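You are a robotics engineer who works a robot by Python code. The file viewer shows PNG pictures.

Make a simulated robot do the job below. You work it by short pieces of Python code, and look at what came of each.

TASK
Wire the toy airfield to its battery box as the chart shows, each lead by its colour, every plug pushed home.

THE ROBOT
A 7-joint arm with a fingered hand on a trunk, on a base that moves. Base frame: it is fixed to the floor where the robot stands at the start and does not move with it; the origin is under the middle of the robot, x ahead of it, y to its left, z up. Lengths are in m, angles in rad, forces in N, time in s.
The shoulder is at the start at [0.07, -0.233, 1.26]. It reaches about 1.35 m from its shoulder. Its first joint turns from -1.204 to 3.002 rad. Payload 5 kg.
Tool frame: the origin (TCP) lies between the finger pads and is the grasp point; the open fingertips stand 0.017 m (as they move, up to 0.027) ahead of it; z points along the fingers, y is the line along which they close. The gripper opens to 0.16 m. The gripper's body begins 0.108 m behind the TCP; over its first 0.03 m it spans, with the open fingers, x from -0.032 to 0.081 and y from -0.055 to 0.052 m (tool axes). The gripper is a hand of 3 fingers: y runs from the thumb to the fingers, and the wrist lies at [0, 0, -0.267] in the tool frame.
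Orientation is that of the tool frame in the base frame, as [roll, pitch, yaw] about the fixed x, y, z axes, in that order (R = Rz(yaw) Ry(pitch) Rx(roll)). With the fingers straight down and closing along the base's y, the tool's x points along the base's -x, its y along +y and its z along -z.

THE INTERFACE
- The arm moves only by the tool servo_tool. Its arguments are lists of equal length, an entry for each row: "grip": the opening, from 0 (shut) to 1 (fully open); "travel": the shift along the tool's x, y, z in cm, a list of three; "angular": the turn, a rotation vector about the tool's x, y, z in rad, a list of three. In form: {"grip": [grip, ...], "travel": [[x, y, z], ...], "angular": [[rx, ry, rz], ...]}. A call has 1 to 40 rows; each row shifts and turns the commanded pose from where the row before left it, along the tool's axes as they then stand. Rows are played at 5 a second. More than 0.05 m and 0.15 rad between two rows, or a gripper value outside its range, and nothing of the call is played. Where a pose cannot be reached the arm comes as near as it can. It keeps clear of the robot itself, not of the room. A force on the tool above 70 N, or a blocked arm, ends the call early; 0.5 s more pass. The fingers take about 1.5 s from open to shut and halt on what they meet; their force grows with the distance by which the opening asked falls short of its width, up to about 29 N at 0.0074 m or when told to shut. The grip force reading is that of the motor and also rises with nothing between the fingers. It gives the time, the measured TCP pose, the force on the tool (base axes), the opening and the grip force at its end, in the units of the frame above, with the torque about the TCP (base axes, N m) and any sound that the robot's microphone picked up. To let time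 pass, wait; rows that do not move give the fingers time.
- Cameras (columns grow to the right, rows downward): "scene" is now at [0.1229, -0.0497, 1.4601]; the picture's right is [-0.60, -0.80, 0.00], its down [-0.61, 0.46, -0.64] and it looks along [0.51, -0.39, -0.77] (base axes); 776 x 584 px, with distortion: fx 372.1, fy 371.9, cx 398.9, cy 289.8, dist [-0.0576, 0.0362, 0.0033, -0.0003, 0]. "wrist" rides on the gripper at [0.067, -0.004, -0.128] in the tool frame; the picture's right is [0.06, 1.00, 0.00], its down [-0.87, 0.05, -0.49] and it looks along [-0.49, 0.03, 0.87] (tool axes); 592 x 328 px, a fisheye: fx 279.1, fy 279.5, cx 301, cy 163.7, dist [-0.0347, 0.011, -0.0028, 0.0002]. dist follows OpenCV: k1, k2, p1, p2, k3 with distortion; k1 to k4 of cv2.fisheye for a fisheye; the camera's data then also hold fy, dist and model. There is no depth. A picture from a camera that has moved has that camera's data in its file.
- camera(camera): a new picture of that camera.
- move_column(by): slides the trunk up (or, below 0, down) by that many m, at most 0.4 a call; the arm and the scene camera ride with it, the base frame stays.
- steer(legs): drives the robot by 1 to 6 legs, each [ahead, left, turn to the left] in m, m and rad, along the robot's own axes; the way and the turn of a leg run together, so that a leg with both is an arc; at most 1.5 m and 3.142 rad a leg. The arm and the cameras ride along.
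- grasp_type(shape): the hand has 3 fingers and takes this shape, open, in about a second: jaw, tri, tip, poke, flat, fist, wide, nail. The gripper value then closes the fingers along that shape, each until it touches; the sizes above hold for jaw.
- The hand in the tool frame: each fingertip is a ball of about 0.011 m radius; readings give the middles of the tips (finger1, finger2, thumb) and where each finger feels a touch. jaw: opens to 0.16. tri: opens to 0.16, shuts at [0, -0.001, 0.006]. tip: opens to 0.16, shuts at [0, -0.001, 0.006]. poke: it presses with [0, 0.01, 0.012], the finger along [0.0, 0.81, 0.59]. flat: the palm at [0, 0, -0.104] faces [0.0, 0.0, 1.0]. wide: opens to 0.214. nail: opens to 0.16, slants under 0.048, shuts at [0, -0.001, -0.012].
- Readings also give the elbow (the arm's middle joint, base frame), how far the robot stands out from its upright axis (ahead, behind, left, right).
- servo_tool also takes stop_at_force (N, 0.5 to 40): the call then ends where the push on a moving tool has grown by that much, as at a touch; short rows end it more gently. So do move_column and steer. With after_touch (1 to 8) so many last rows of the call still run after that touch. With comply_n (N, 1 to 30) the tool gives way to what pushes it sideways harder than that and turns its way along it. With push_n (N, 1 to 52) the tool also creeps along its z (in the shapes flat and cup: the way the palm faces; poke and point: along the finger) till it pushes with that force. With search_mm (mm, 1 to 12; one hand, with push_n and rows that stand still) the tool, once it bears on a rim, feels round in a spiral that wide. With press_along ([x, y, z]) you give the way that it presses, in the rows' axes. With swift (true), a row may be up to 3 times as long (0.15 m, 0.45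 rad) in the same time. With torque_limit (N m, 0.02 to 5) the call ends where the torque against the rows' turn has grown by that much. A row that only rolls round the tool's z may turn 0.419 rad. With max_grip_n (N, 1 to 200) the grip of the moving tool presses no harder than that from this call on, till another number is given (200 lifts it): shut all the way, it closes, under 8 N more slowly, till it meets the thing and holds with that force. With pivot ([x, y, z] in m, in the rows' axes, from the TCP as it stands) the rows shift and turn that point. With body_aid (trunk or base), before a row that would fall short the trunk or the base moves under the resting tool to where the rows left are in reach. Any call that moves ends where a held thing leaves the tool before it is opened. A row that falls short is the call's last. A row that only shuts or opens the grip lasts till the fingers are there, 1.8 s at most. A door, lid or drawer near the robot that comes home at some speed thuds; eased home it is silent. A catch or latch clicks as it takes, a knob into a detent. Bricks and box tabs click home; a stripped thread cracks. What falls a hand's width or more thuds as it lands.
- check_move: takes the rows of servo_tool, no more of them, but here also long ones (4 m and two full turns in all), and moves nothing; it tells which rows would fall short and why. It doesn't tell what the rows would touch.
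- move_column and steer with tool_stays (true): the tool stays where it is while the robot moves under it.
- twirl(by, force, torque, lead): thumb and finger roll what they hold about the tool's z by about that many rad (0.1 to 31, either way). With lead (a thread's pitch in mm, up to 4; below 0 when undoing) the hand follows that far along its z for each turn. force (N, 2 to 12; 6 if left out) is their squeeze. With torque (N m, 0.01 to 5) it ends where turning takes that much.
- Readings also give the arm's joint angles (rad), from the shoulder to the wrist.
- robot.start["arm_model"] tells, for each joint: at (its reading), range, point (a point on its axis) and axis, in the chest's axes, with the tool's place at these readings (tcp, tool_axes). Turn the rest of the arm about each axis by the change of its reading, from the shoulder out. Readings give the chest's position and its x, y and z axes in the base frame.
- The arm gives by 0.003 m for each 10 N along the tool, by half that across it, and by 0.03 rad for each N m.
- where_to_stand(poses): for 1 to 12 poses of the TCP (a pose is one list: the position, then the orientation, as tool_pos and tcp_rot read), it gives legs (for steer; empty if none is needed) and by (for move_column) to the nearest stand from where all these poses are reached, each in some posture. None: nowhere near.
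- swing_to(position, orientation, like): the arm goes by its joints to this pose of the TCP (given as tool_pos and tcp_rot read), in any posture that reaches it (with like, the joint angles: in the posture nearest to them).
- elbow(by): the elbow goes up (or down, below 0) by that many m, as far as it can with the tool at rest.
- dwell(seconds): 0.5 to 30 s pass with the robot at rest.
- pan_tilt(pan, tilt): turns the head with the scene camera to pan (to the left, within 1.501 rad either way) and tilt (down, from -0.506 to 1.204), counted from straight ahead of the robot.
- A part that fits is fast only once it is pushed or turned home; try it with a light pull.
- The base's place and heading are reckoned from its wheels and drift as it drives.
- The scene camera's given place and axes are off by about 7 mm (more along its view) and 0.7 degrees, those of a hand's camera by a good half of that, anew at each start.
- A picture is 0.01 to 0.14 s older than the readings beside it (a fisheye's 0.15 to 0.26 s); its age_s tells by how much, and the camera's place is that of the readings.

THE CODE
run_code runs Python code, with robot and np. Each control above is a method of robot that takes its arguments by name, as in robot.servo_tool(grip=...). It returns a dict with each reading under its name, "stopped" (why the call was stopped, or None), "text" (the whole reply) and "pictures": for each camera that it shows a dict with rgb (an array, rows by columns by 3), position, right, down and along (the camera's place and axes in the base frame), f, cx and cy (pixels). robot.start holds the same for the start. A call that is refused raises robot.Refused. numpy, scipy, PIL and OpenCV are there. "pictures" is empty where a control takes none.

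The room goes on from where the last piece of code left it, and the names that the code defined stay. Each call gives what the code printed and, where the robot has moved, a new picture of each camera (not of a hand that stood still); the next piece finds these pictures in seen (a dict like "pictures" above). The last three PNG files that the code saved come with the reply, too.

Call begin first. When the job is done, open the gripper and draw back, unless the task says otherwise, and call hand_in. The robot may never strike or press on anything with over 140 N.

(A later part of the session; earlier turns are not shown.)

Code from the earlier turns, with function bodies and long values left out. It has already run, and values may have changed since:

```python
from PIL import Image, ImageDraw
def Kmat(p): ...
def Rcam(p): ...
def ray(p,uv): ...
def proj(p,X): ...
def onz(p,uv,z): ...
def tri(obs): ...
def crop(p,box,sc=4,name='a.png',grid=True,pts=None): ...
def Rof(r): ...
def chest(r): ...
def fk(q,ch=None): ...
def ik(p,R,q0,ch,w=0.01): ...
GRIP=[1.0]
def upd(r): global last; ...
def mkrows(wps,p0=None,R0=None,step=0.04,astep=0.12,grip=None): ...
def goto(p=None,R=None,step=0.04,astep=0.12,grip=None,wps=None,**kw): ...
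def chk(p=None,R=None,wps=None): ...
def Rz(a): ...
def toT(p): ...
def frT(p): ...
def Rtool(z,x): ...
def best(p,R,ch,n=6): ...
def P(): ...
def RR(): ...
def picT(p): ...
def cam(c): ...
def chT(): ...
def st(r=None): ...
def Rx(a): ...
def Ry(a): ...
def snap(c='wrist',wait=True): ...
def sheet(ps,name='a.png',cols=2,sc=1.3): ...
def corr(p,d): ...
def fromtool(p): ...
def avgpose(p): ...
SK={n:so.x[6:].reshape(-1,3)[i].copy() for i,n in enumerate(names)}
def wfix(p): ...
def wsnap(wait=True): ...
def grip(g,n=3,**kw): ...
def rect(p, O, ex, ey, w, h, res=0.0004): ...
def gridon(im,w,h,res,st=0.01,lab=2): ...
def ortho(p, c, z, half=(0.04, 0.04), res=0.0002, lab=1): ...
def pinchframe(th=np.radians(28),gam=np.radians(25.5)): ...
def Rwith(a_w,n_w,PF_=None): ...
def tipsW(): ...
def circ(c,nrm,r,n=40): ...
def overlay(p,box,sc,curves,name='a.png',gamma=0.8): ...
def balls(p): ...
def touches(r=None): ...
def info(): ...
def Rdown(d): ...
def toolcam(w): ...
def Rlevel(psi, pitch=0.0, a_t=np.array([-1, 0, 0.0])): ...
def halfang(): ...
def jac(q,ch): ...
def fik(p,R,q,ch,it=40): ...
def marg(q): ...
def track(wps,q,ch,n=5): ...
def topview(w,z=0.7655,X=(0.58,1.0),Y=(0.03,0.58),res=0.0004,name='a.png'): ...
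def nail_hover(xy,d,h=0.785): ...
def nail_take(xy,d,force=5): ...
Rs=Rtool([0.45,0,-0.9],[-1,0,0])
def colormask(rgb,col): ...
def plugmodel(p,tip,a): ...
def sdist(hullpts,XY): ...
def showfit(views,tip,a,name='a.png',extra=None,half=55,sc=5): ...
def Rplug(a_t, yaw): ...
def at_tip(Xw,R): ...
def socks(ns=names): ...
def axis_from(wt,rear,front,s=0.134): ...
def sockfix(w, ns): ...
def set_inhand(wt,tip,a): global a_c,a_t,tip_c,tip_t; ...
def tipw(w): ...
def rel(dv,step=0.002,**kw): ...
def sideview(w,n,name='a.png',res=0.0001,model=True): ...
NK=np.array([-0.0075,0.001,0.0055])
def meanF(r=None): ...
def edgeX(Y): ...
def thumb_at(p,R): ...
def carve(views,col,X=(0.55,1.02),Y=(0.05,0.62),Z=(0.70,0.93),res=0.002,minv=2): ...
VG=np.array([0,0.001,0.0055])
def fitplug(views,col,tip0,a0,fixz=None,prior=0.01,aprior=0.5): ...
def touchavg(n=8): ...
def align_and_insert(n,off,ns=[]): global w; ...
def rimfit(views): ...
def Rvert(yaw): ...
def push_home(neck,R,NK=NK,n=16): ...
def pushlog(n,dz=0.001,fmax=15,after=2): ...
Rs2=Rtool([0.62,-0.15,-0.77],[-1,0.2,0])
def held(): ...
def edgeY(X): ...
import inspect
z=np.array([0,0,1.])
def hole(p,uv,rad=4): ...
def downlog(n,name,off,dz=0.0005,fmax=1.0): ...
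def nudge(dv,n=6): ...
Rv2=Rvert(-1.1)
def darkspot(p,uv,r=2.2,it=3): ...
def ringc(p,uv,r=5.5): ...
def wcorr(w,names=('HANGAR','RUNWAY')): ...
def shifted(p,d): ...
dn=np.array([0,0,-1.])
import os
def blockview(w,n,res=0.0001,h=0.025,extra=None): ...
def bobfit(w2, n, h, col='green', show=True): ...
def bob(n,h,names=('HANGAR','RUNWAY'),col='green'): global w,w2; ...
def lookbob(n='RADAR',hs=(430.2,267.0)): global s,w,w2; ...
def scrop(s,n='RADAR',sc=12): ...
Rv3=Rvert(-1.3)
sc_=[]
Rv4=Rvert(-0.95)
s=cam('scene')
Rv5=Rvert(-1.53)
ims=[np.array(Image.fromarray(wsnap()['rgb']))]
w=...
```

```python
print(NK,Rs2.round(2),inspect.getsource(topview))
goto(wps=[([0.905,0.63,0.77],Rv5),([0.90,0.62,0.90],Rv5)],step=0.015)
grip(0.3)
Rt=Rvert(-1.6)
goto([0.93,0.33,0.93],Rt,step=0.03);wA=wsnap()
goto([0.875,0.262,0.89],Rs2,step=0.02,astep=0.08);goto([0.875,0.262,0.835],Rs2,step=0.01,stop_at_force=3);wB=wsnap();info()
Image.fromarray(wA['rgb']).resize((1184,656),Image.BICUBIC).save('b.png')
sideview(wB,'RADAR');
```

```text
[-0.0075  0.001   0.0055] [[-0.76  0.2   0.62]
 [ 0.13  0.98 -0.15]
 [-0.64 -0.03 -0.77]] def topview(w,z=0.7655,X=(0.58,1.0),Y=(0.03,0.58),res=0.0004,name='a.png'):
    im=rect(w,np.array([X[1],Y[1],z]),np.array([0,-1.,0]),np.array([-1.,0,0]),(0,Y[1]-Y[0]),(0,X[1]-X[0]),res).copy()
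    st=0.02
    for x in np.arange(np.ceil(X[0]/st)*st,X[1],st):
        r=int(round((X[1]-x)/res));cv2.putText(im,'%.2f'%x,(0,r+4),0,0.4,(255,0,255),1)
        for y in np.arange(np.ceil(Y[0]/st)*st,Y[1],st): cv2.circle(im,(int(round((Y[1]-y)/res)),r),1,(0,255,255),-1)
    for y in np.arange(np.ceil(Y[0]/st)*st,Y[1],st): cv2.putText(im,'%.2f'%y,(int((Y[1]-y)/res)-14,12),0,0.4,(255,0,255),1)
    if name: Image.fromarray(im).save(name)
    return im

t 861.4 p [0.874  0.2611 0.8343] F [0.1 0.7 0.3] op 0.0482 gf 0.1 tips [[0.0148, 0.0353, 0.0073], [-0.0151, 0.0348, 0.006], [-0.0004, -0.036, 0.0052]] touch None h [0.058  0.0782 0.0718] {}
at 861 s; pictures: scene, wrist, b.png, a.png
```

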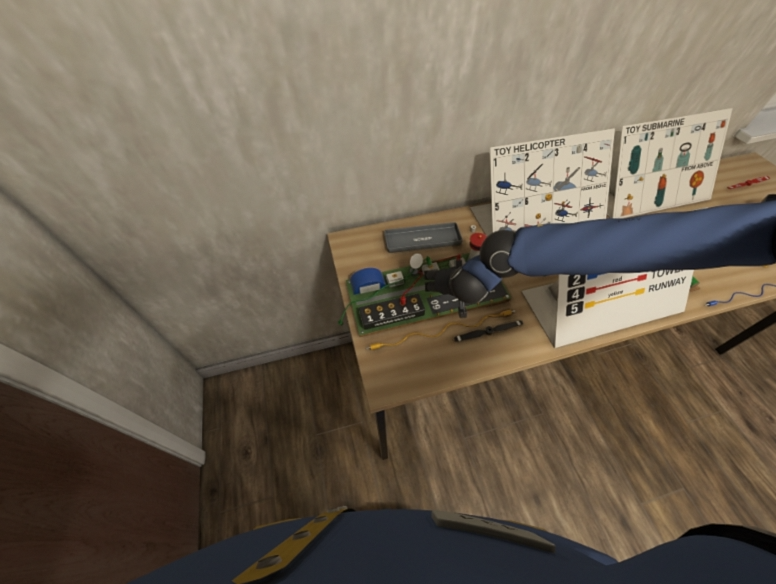

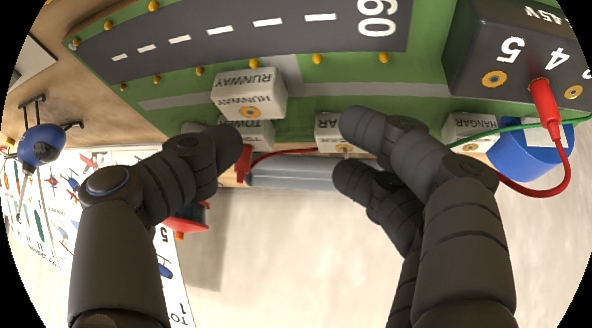

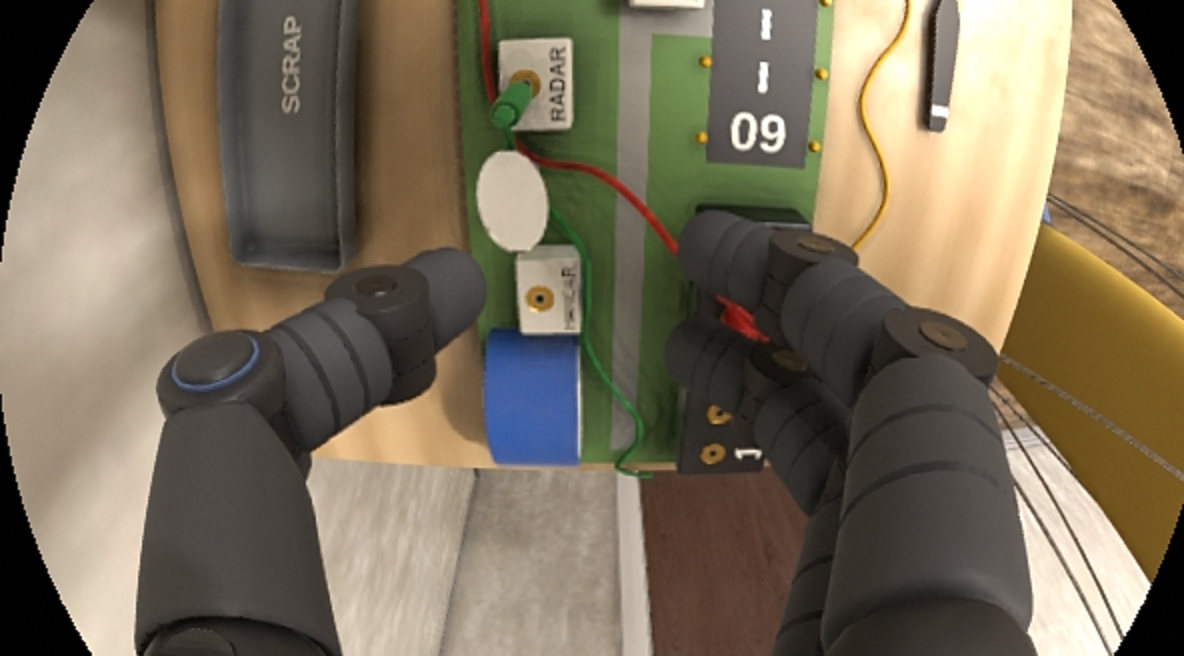

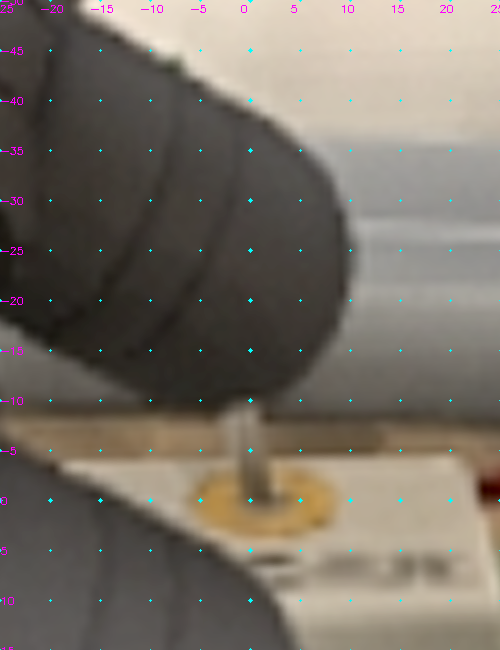

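```python
grip(0.65,n=5);wB=wsnap();info()
offB=sockfix(wB,['RUNWAY']) if hole(wB,proj(wB,SK['RUNWAY'])) is not None else None
offA=sockfix(wA,['HANGAR']) if hole(wA,proj(wA,SK['HANGAR'])) is not None else None
a1=sideview(wB,'RADAR',None)
tp,aa=fitplug([wA,wB],'green',SK['RADAR']+[0,0,-0.003],[0,-0.15,-1]);print(tp-SK['RADAR'],aa)
showfit([wA,wB],tp,aa,'b.png',half=45,sc=8)
Image.fromarray(a1).save('a.png')
```

```text
t 863.8 p [0.8741 0.2611 0.8344] F [ 0.3 -0.3  0.5] op 0.1025 gf 0.1 tips [[0.0155, 0.0623, 0.0078], [-0.0144, 0.0614, 0.0067], [-0.0002, -0.0636, 0.0047]] touch None h [0.0564 0.0764 0.0731] {}
[ 0.0002 -0.0015 -0.0019] [-0.0836 -0.2531 -0.9638]
at 864 s; pictures: scene, wrist, b.png, a.png
```

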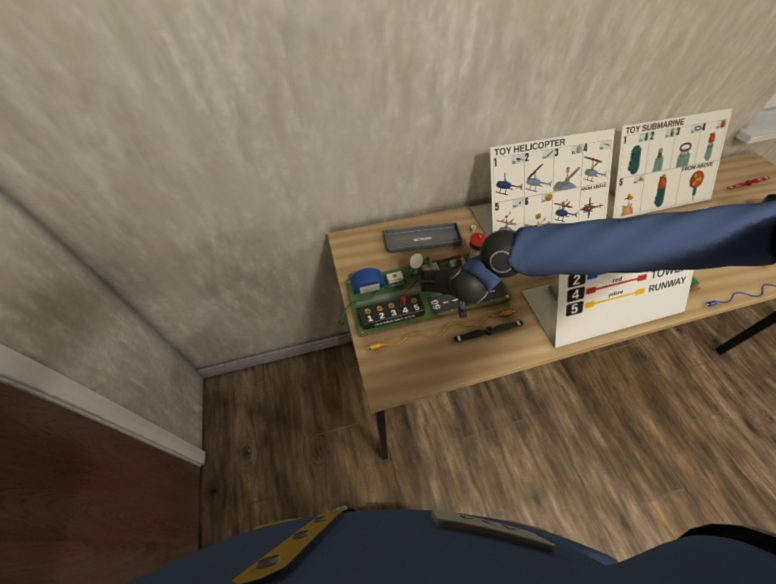

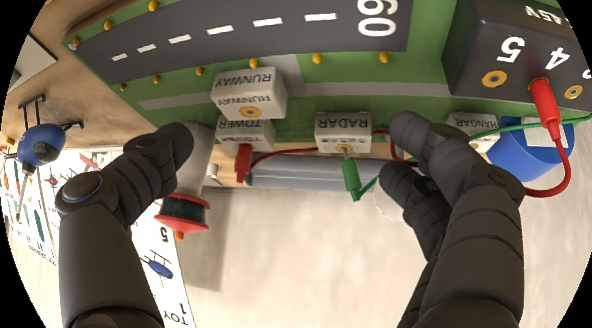

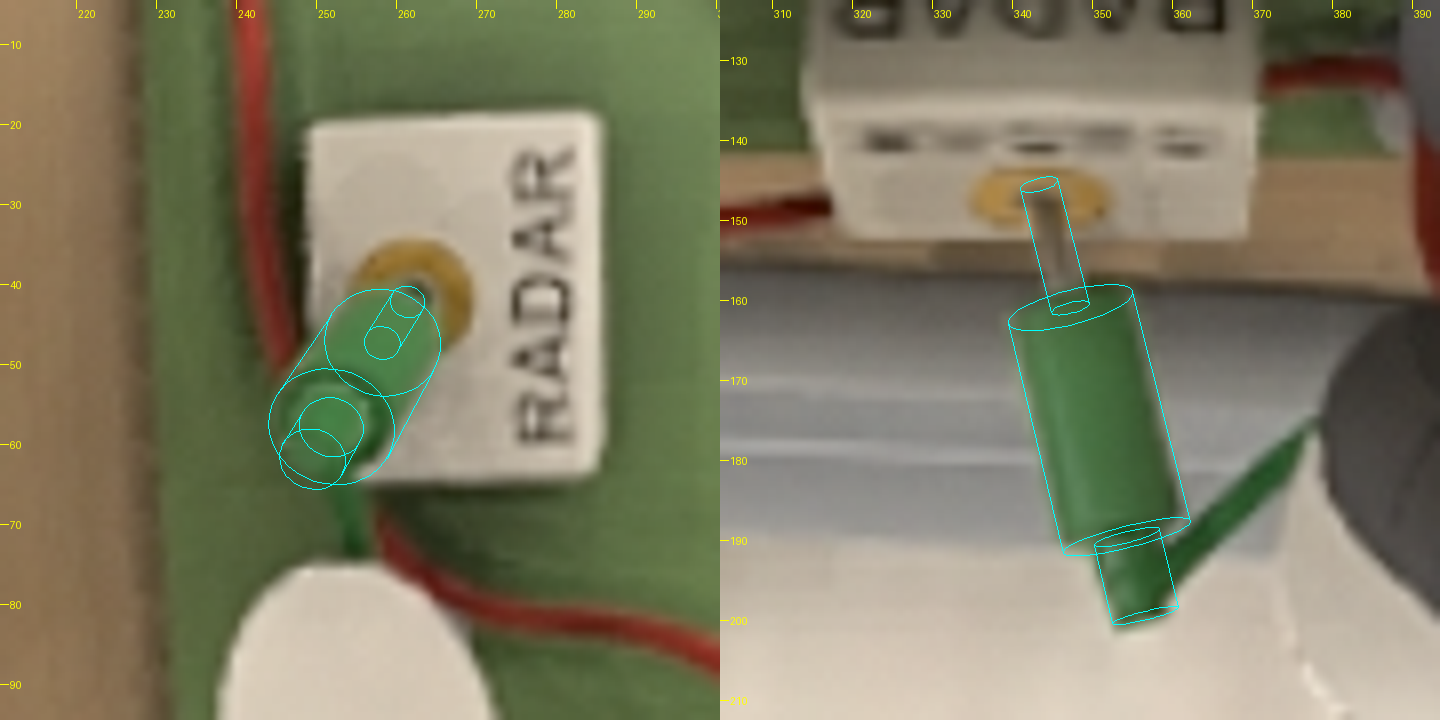

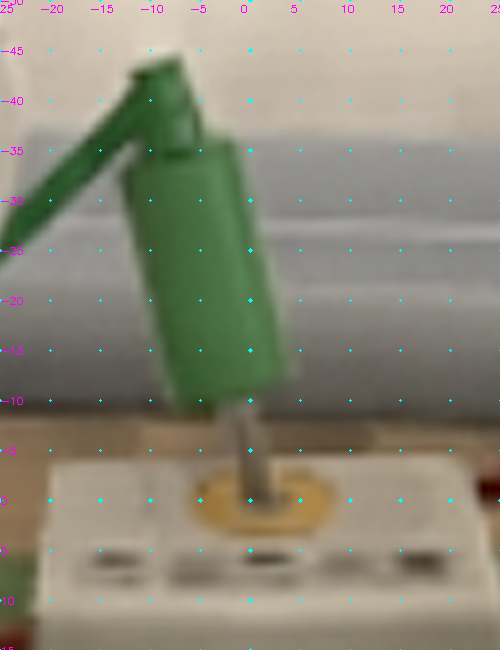

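```python
top=tp-aa*0.0465;print(top-SK['RADAR'])
Rp=Rvert(-1.4)
goto([0.875,0.262,0.90],Rs2,step=0.02);grip(0.22)
goto(top+[0,0,0.04]-Rp@NK,Rp,step=0.02,astep=0.08);goto(top+[0,0,0.018]-Rp@NK,Rp,step=0.005,stop_at_force=2);wC=wsnap();info()
print(hole(wC,proj(wC,SK['HANGAR'])),proj(wC,SK['HANGAR']))
overlay(wC,(240,70,360,190),8,plugmodel(wC,tp,aa)+[circ(SK['RADAR'],z,0.0072)],'a.png')
```

```text
[0.004  0.0103 0.0429]
t 874.4 p [0.9654 0.2926 0.8589] F [0.4 0.6 0. ] op 0.034 gf 0.1 tips [[0.0148, 0.0281, 0.0064], [-0.0148, 0.0278, 0.0065], [0.0002, -0.0285, 0.0055]] touch None h [0.0925 0.0923 0.0934] {}
None [281.6082 224.6369]
at 874 s; pictures: scene, wrist, a.png
```

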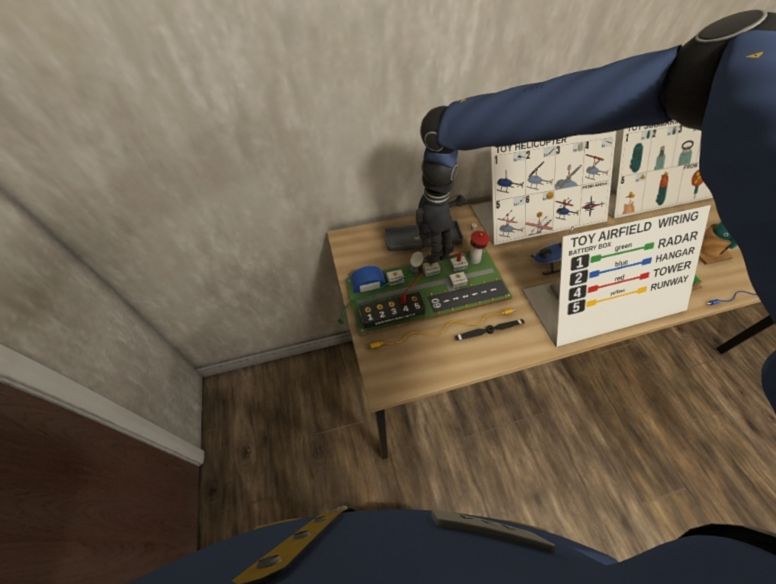

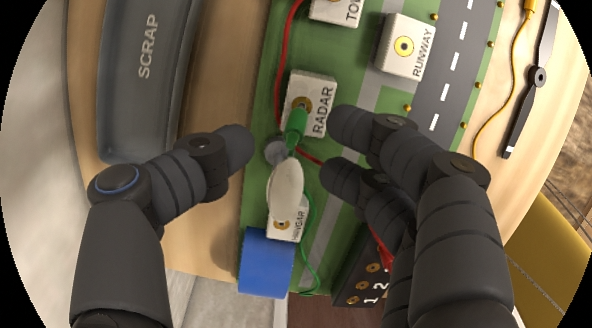

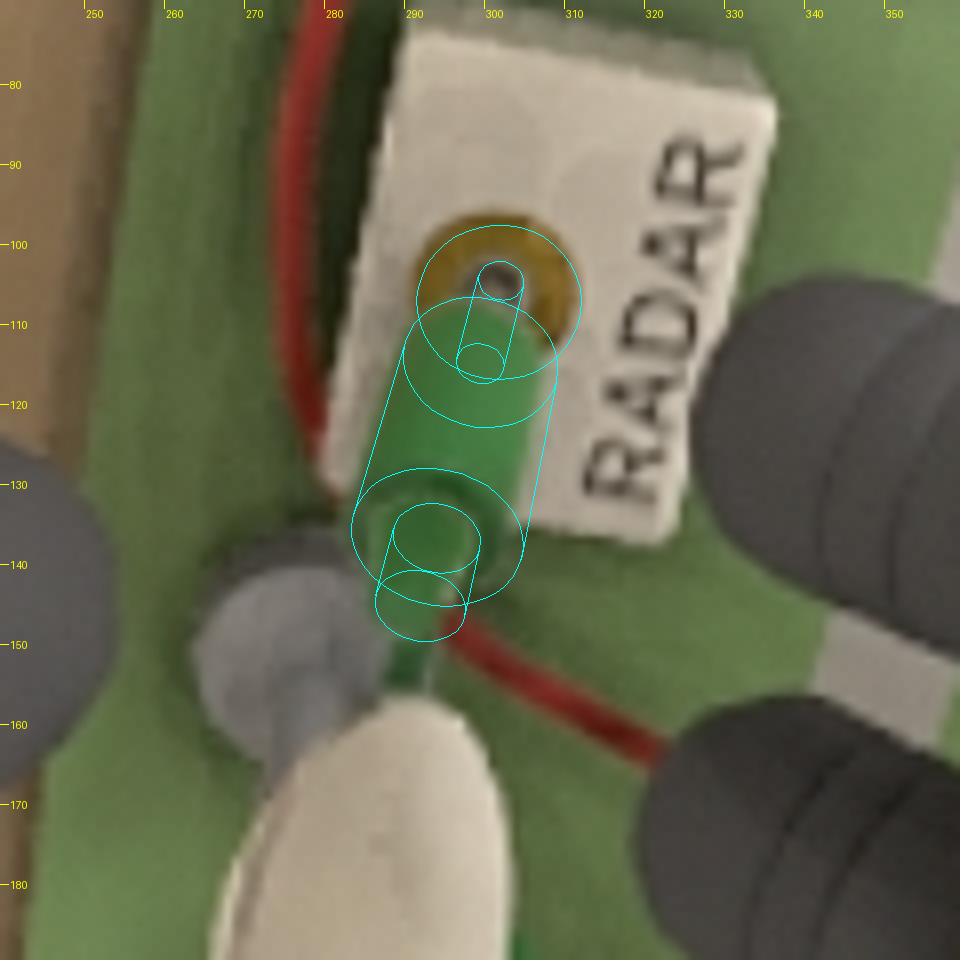

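```python
nk=top+np.array([0.0008,-0.0015,-0.001])
goto(nk-Rp@NK,Rp,step=0.003,stop_at_force=2);upd(robot.dwell(seconds=0.5));print(P()+RR()@NK-nk)
ims=[]
def wc(sc=4,box=(245,100,365,220)):
    global w
    w=wsnap();ims.append(np.array(overlay(w,box,sc,[circ(SK['RADAR'],z,0.0025)],'a.png')))
wc();grip(0.11,max_grip_n=3);wc();grip(0.06,max_grip_n=3);wc();info()
sheet(ims,'a.png',cols=3,sc=1)
```

```text
[-0.0008  0.0016  0.0007]
t 881.1 p [0.965  0.2923 0.8407] F [-0.1  0.   0.6] op 0.0119 gf 0.1 tips [[0.0147, 0.0148, 0.0057], [-0.0152, 0.016, 0.006], [0.0004, -0.0173, 0.0037]] touch None h [0.075  0.0747 0.077 ] {}
at 881 s; pictures: scene, wrist, a.png
```

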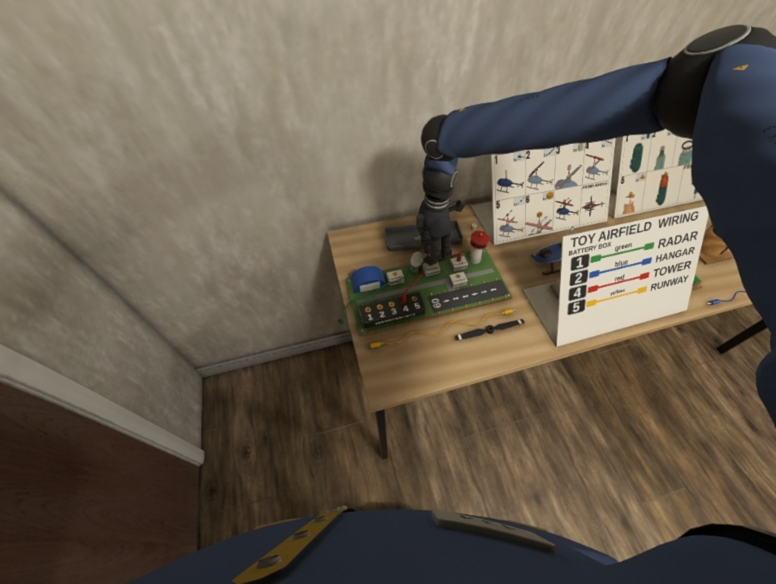

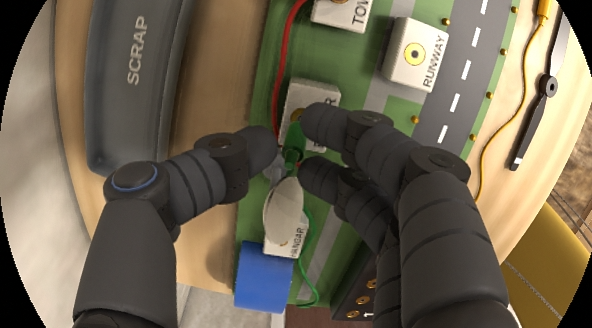

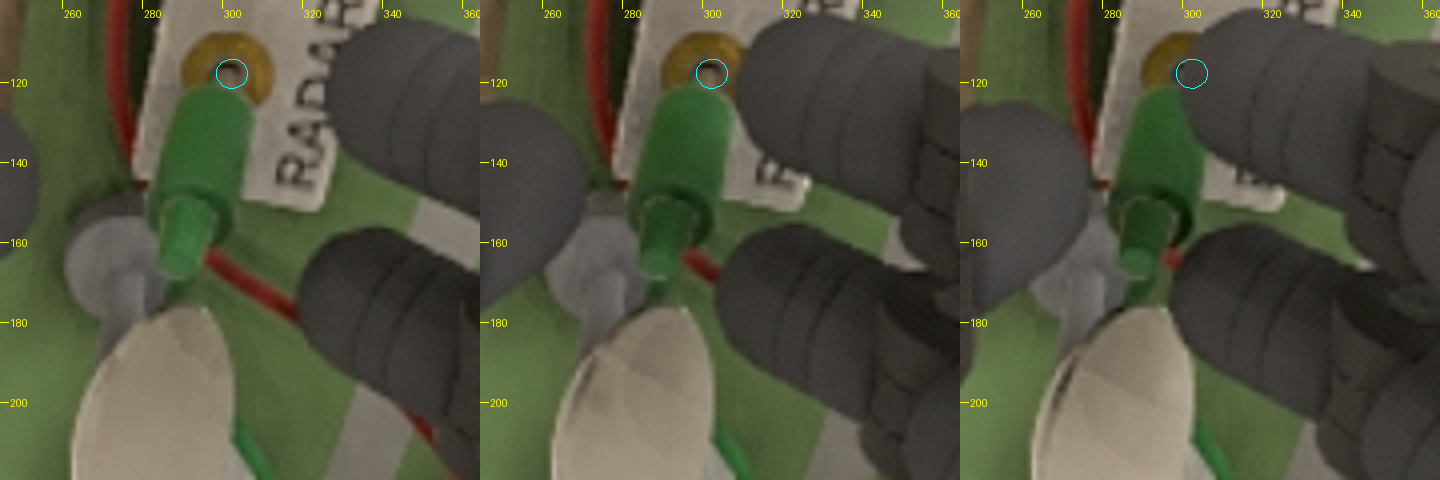

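```python
rel([0,0,-0.0015]);print(P()+RR()@NK-top)
ims=[];grip(0.0,n=6,max_grip_n=3);wc(6);info();print(meanF())
sheet(ims,'a.png',cols=1,sc=1)
```

```text
[-0.0003 -0.002  -0.003 ]
t 883.8 p [0.9648 0.2903 0.8384] F [0.  0.  1.7] op 0.0007 gf 2.6 tips [[0.0152, 0.0075, 0.0049], [-0.0147, 0.0121, 0.007], [-0.0005, -0.0124, 0.0053]] touch [None, [-0.0101, 0.0064, 0.011], [-0.0026, -0.0055, 0.011]] h [0.0735 0.0714 0.0731] {}
[-0.1 -0.1  0.7]
at 884 s; pictures: scene, wrist, a.png
```

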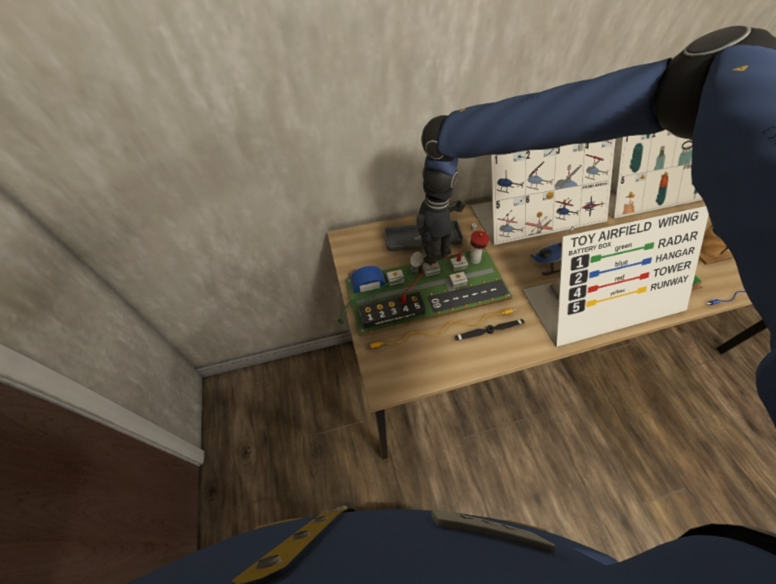

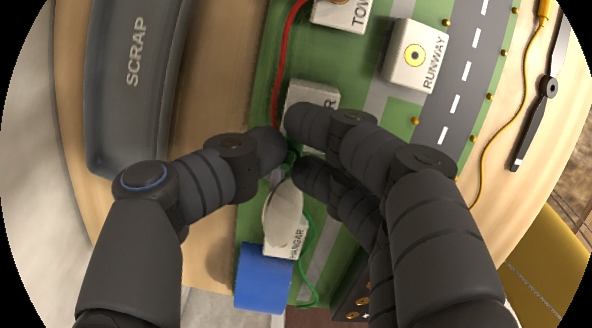

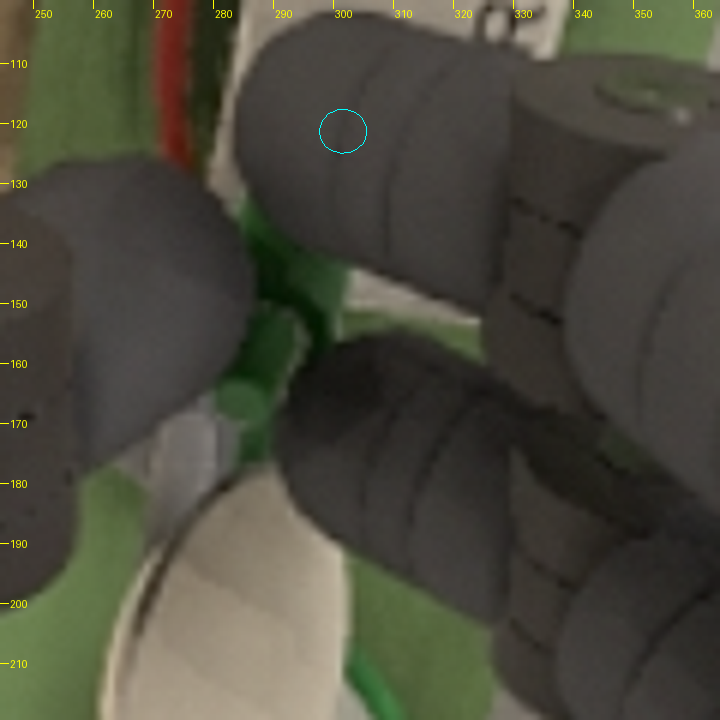

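```python
def nudge(dv,n=5):
    R=RR();tv=(R.T@np.array(dv)*100).tolist()
    r=upd(robot.servo_tool(grip=[GRIP[0]]*n,travel=[tv]+[[0,0,0]]*(n-1),angular=[[0,0,0]]*n))
    F=meanF(r);print((P()+RR()@NK-SK[CUR]).round(4),F,r['gripper_force'],r.get('touch'));return F
CUR='RADAR';ims=[]
for k in range(4):
    F=nudge([-0.0011,-0.0022,0.0001])
    if np.linalg.norm(F)>4: break
wc(6);info()
```

```text
[0.0024 0.0069 0.0408] [0.5 0.3 2. ] 2.7 [None, [-0.0103, 0.0055, 0.0113], [-0.0036, -0.0046, 0.0099]]
[0.0012 0.0051 0.0399] [-0.1  0.3  1.7] 3.2 [None, [-0.0116, 0.0068, 0.011], [-0.0027, -0.0056, 0.0106]]
[-0.0003  0.0029  0.0403] [0.2 0.4 1.5] 3.0 [None, [-0.0109, 0.0052, 0.0108], [-0.0022, -0.005, 0.0107]]
[-0.0006  0.0013  0.0415] [0.1 0.3 1.6] 3.5 [None, [-0.0112, 0.0051, 0.0114], [-0.0039, -0.0048, 0.0116]]
t 888.7 p [0.9604 0.2832 0.8395] F [0.4 1.1 2.2] op 0.0007 gf 3.2 tips [[0.0152, 0.0075, 0.0049], [-0.0147, 0.0121, 0.007], [-0.0005, -0.0124, 0.0054]] touch [None, [-0.0114, 0.0044, 0.0101], [-0.004, -0.005, 0.0108]] h [0.0746 0.0725 0.0741] {}
at 889 s; pictures: scene, wrist, a.png
```

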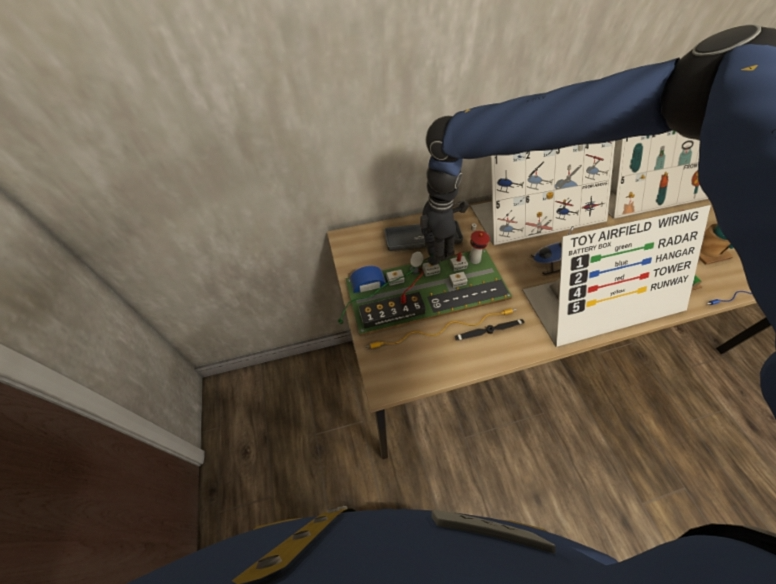

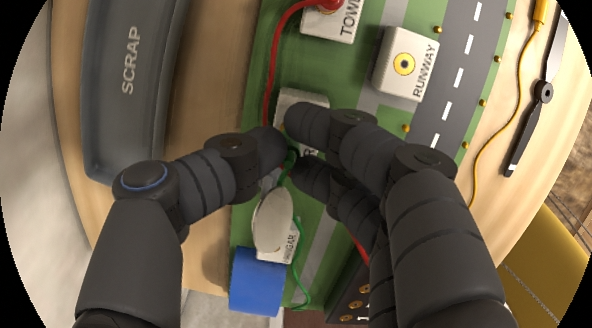

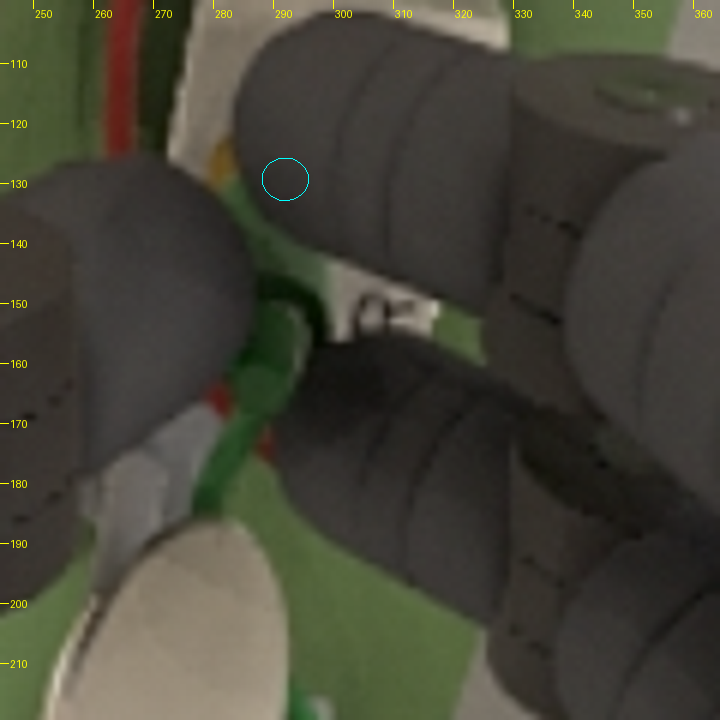

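```python
u=hole(w,proj(w,SK['RUNWAY']));print(u,proj(w,SK['RUNWAY']))
ta=SK['RADAR']+[0,0,-0.002]
print('upright tail top px',proj(w,ta+[0,0,0.046]),'rear',proj(w,ta+[0,0,0.0375]))
print('seen tail top',onz(w,np.array([287.5,164.5]),ta[2]+0.046)-SK['RADAR'])
overlay(w,(255,110,335,190),9,plugmodel(w,ta,dn),'a.png',gamma=0.6)
```

```text
[403.8067  63.291 ] [405.552   63.9709]
upright tail top px [290.4166 163.8547] rear [290.7861 155.7842]
seen tail top [0.0014 0.0007 0.044 ]
at 889 s; pictures: a.png
```

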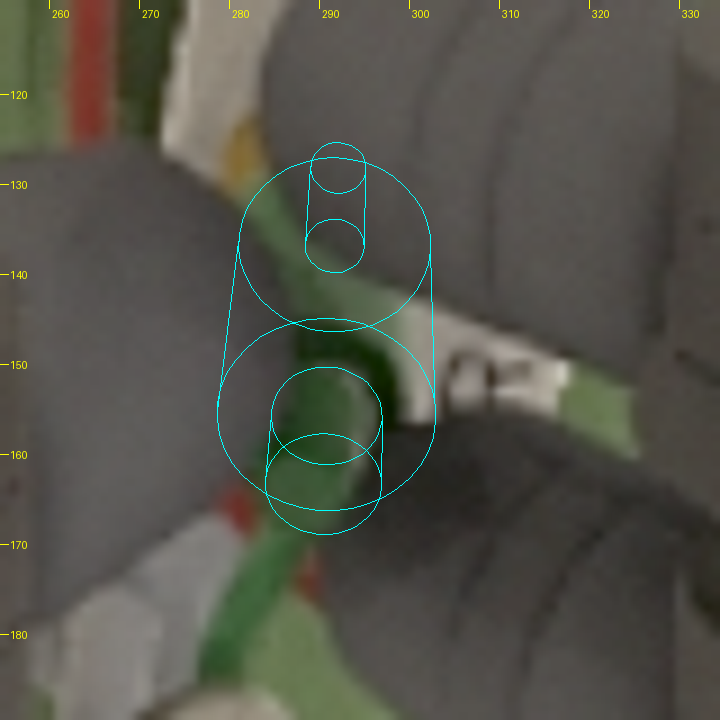

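```python
grip(0.0,n=4,max_grip_n=10);print(meanF())
pushlog(24,fmax=24);info();ims=[];wc(6)
```

```text
[0.1 0.4 1.2]
0 z 0.8379 F [-0.2  0.4  2.1] gf 4.5 [None, [-0.0112, 0.0047, 0.0107], [-0.0041, -0.0038, 0.0092]] []
1 z 0.8375 F [-0.6  0.   3. ] gf 4.7 [None, [-0.0116, 0.0052, 0.0106], [-0.0034, -0.0044, 0.0091]] []
2 z 0.8368 F [-0.4  0.4  2.6] gf 5.1 [None, [-0.0108, 0.0044, 0.0111], [-0.0048, -0.0044, 0.0088]] []
3 z 0.8367 F [0.  0.4 2.7] gf 4.8 [None, [-0.0107, 0.0056, 0.0112], [-0.0037, -0.0041, 0.0099]] []
4 z 0.8353 F [-0.3  0.2  3.2] gf 5.3 [None, [-0.0109, 0.0053, 0.011], [-0.0045, -0.0039, 0.0089]] []
5 z 0.8344 F [-0.1  0.6  4.6] gf 4.7 [None, [-0.0109, 0.0051, 0.0114], [-0.0044, -0.0036, 0.0087]] []
6 z 0.8340 F [-0.3  0.3  5.4] gf 5.0 [None, [-0.0105, 0.0048, 0.0112], [-0.0045, -0.0036, 0.009]] []
7 z 0.8327 F [-0.6  0.5  6.2] gf 5.0 [None, [-0.0104, 0.005, 0.0099], [-0.0035, -0.0042, 0.0098]] []
8 z 0.8312 F [-0.3  0.2  7.3] gf 4.8 [None, [-0.0109, 0.0053, 0.0093], [-0.004, -0.0032, 0.0082]] []
9 z 0.8309 F [-1.1  0.2  8. ] gf 5.0 [None, [-0.0111, 0.005, 0.01], [-0.0037, -0.0046, 0.0082]] []
10 z 0.8317 F [-0.8 -0.2  9.8] gf 4.7 [None, [-0.0112, 0.0059, 0.0104], [-0.0045, -0.0037, 0.0086]] []
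11 z 0.8314 F [-0.3  0.2 10.2] gf 4.5 [None, [-0.0111, 0.0047, 0.0106], [-0.0041, -0.0051, 0.0089]] []
12 z 0.8291 F [-0.3  0.2  7.9] gf 5.1 [None, [-0.0113, 0.0047, 0.0096], [-0.0042, -0.0053, 0.0083]] ['heard: snap']
13 z 0.8283 F [-0.4  0.7  7.8] gf 5.2 [None, [-0.0106, 0.0053, 0.0105], [-0.0042, -0.0042, 0.0086]] []
14 z 0.8279 F [-0.  -0.1  7.5] gf 5.3 [None, [-0.0112, 0.0055, 0.0097], [-0.0041, -0.0052, 0.0096]] []
t 903.1 p [0.9605 0.2818 0.8279] F [ 0.1 -0.4  7.8] op 0.0025 gf 5.3 tips [[0.015, 0.0055, 0.0045], [-0.0152, 0.0112, 0.0058], [-0.0001, -0.0103, 0.0031]] touch [None, [-0.0112, 0.0055, 0.0097], [-0.0041, -0.0052, 0.0096]] h [0.0634 0.0621 0.0648] {}
at 904 s; pictures: scene, wrist, a.png
```

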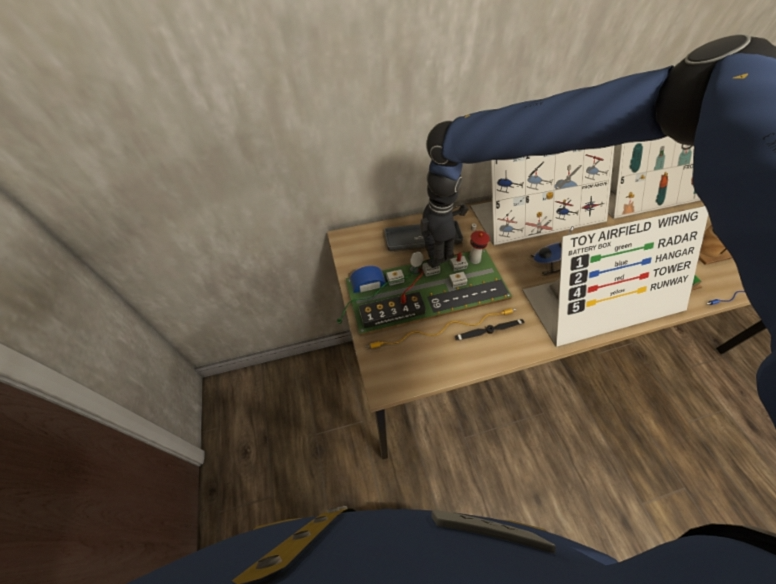

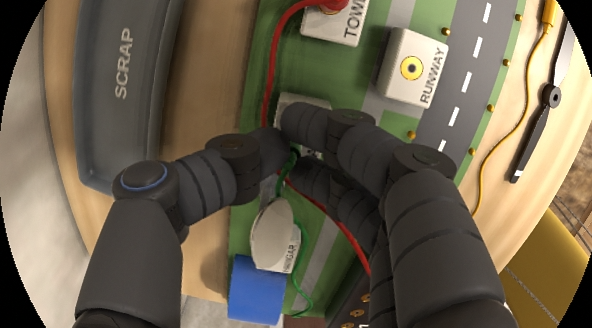

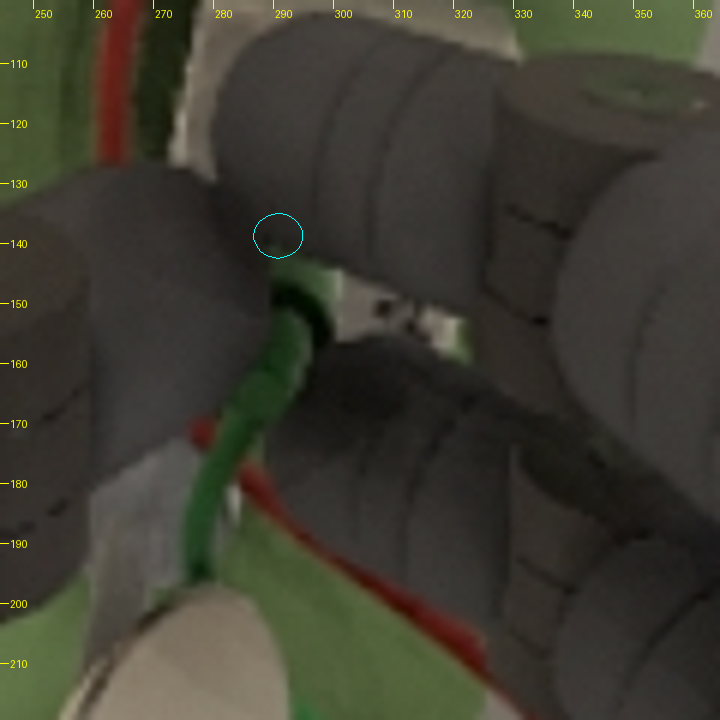

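```python
pushlog(7,fmax=16)
rel([0,0,0.004],step=0.002);grip(0.22,n=4);rel([0,0,0.06],step=0.01);grip(0.65)
goto([0.875,0.262,0.89],Rs2,step=0.02,astep=0.08);goto([0.875,0.262,0.835],Rs2,step=0.01,stop_at_force=3);wB=wsnap();info()
sheet([sideview(wB,'RADAR',None),sideview(wB,'TOWER',None)],'a.png',cols=2,sc=1)
```

```text
0 z 0.8274 F [-0.4 -0.6 11.1] gf 5.1 [None, [-0.011, 0.0065, 0.0103], [-0.0035, -0.0053, 0.009]] []
1 z 0.8267 F [-1.2 -0.8 13.6] gf 4.9 [None, [-0.011, 0.0058, 0.0093], [-0.004, -0.0044, 0.009]] []
2 z 0.8267 F [-0.8 -1.7 14.1] gf 5.6 [None, [-0.0107, 0.0065, 0.0095], [-0.0036, -0.0039, 0.0084]] []
3 z 0.8265 F [-0.9 -0.5 15.8] gf 4.9 [None, [-0.0111, 0.006, 0.0083], [-0.0035, -0.0043, 0.009]] []
4 z 0.8265 F [-0.7 -2.  18.5] gf 4.6 [None, [-0.011, 0.0061, 0.0097], [-0.004, -0.0043, 0.0082]] []
t 923.2 p [0.8741 0.2626 0.8343] F [-0.5 -0.   0. ] op 0.1006 gf 0.1 tips [[0.015, 0.0623, 0.0073], [-0.0149, 0.0616, 0.0057], [0.0004, -0.0642, 0.0052]] touch None h [0.057  0.0773 0.0722] {}
at 923 s; pictures: scene, wrist, a.png
```

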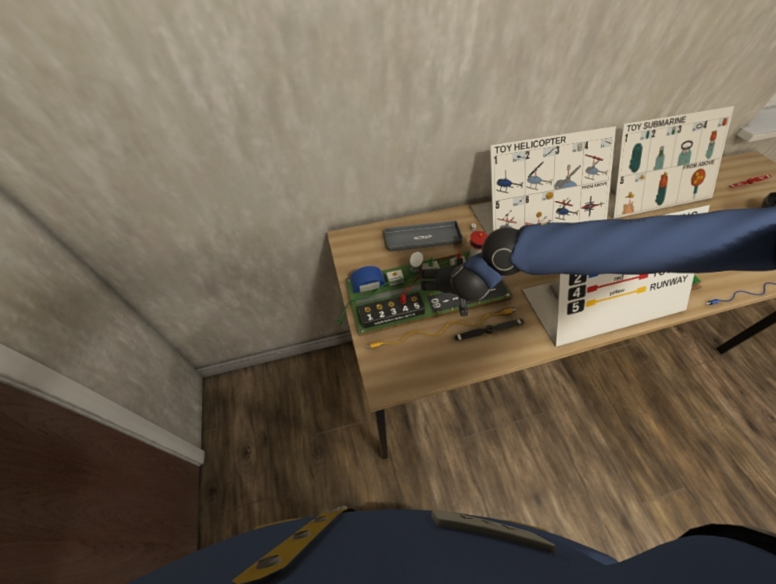

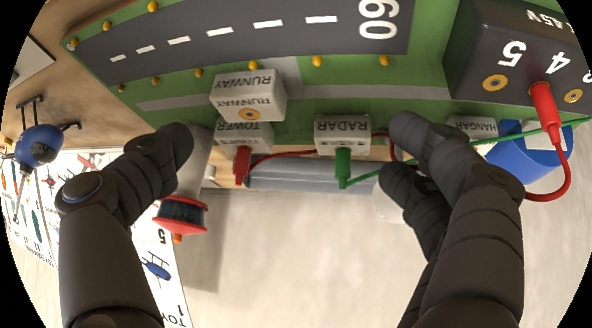

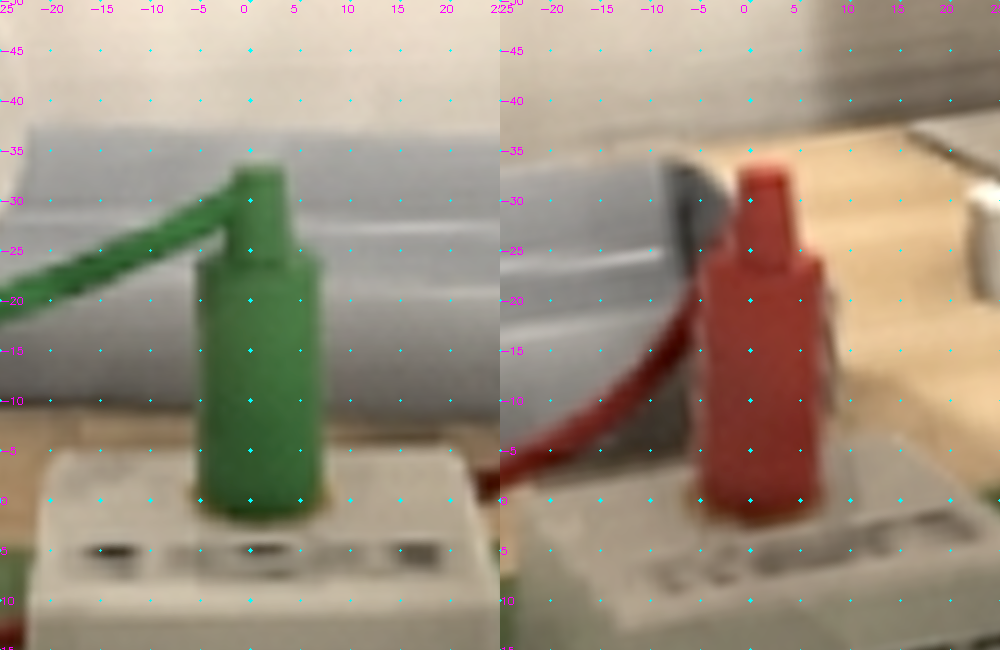

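```python
print(Rs.round(2),VG)
goto([0.875,0.262,0.92],Rs2,step=0.02)
goto(wps=[([0.86,0.45,0.94],Rv5),([0.90,0.635,0.90],Rv5),([0.90,0.635,0.78],Rv5)],step=0.03);w1=wsnap()
goto(wps=[([0.84,0.635,0.80],Rs),([0.83,0.615,0.775],Rs)],step=0.02,astep=0.08,stop_at_force=3);w2_=wsnap();info()
Image.fromarray(w1['rgb']).resize((1184,656),Image.BICUBIC).save('a.png')
```

```text
[[-0.89  0.    0.45]
 [ 0.    1.    0.  ]
 [-0.45  0.   -0.89]] [0.     0.001  0.0055]
STOPPED: stopped in row 23: the force on the tool changed by as much as was asked; the commanded pose now lies on the row's line, as far along as the tool got
t 937.8 p [0.8306 0.6168 0.778 ] F [-1.4  0.4  0.5] op 0.1033 gf 0.1 tips [[0.015, 0.0623, 0.0073], [-0.0149, 0.0616, 0.0057], [0.0004, -0.0642, 0.0052]] touch [None, None, [0.0072, -0.0724, 0.0167]] h [0.0048 0.0196 0.0131] {}
at 938 s; pictures: scene, wrist, a.png
```

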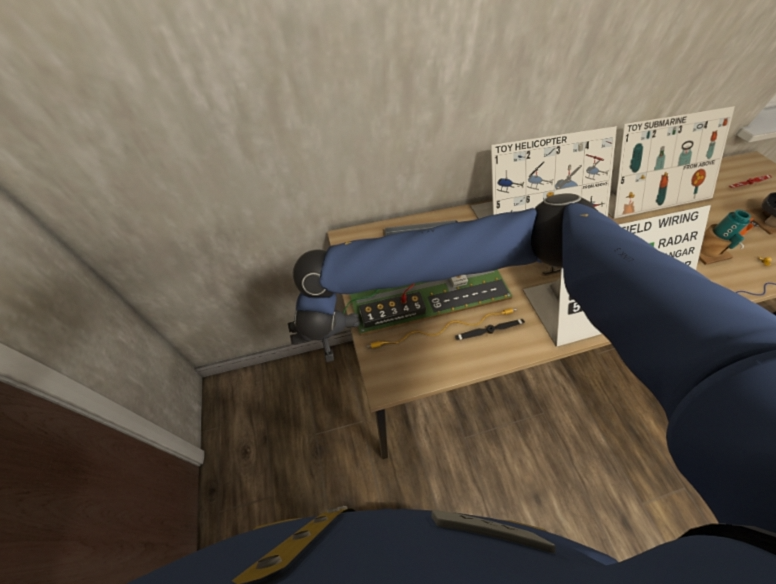

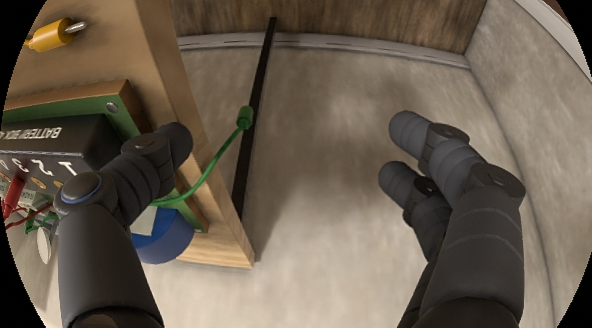

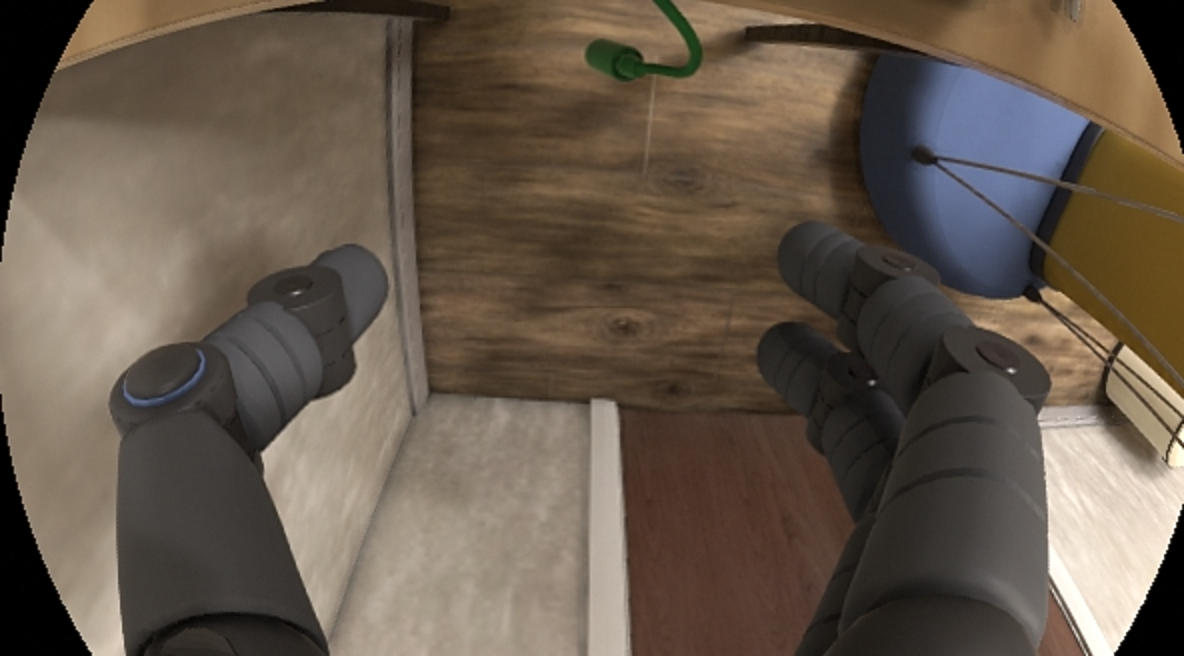

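```python
rel([0,0.012,0.008],step=0.005)
X,res=tri([(w1,np.array([306.5,29.5])),(w2_,np.array([245,117.]))]);print(X,res)
a0=np.array([0.4,-0.1,-0.9]);a0/=np.linalg.norm(a0)
tp,aa=fitplug([w1,w2_],'green',X+a0*0.0255,a0);print(tp,aa,'edge',edgeY(tp[0]))
showfit([w1,w2_],tp,aa,'a.png',half=29,sc=12)
```

```text
[0.8946 0.5775 0.6958] [array([-0.1,  0.3]), array([-0.2, -0.1])]
[0.9026 0.5771 0.6713] [ 0.3009 -0.0218 -0.9534] edge 0.5565231492928884
at 939 s; pictures: scene, wrist, a.png
```

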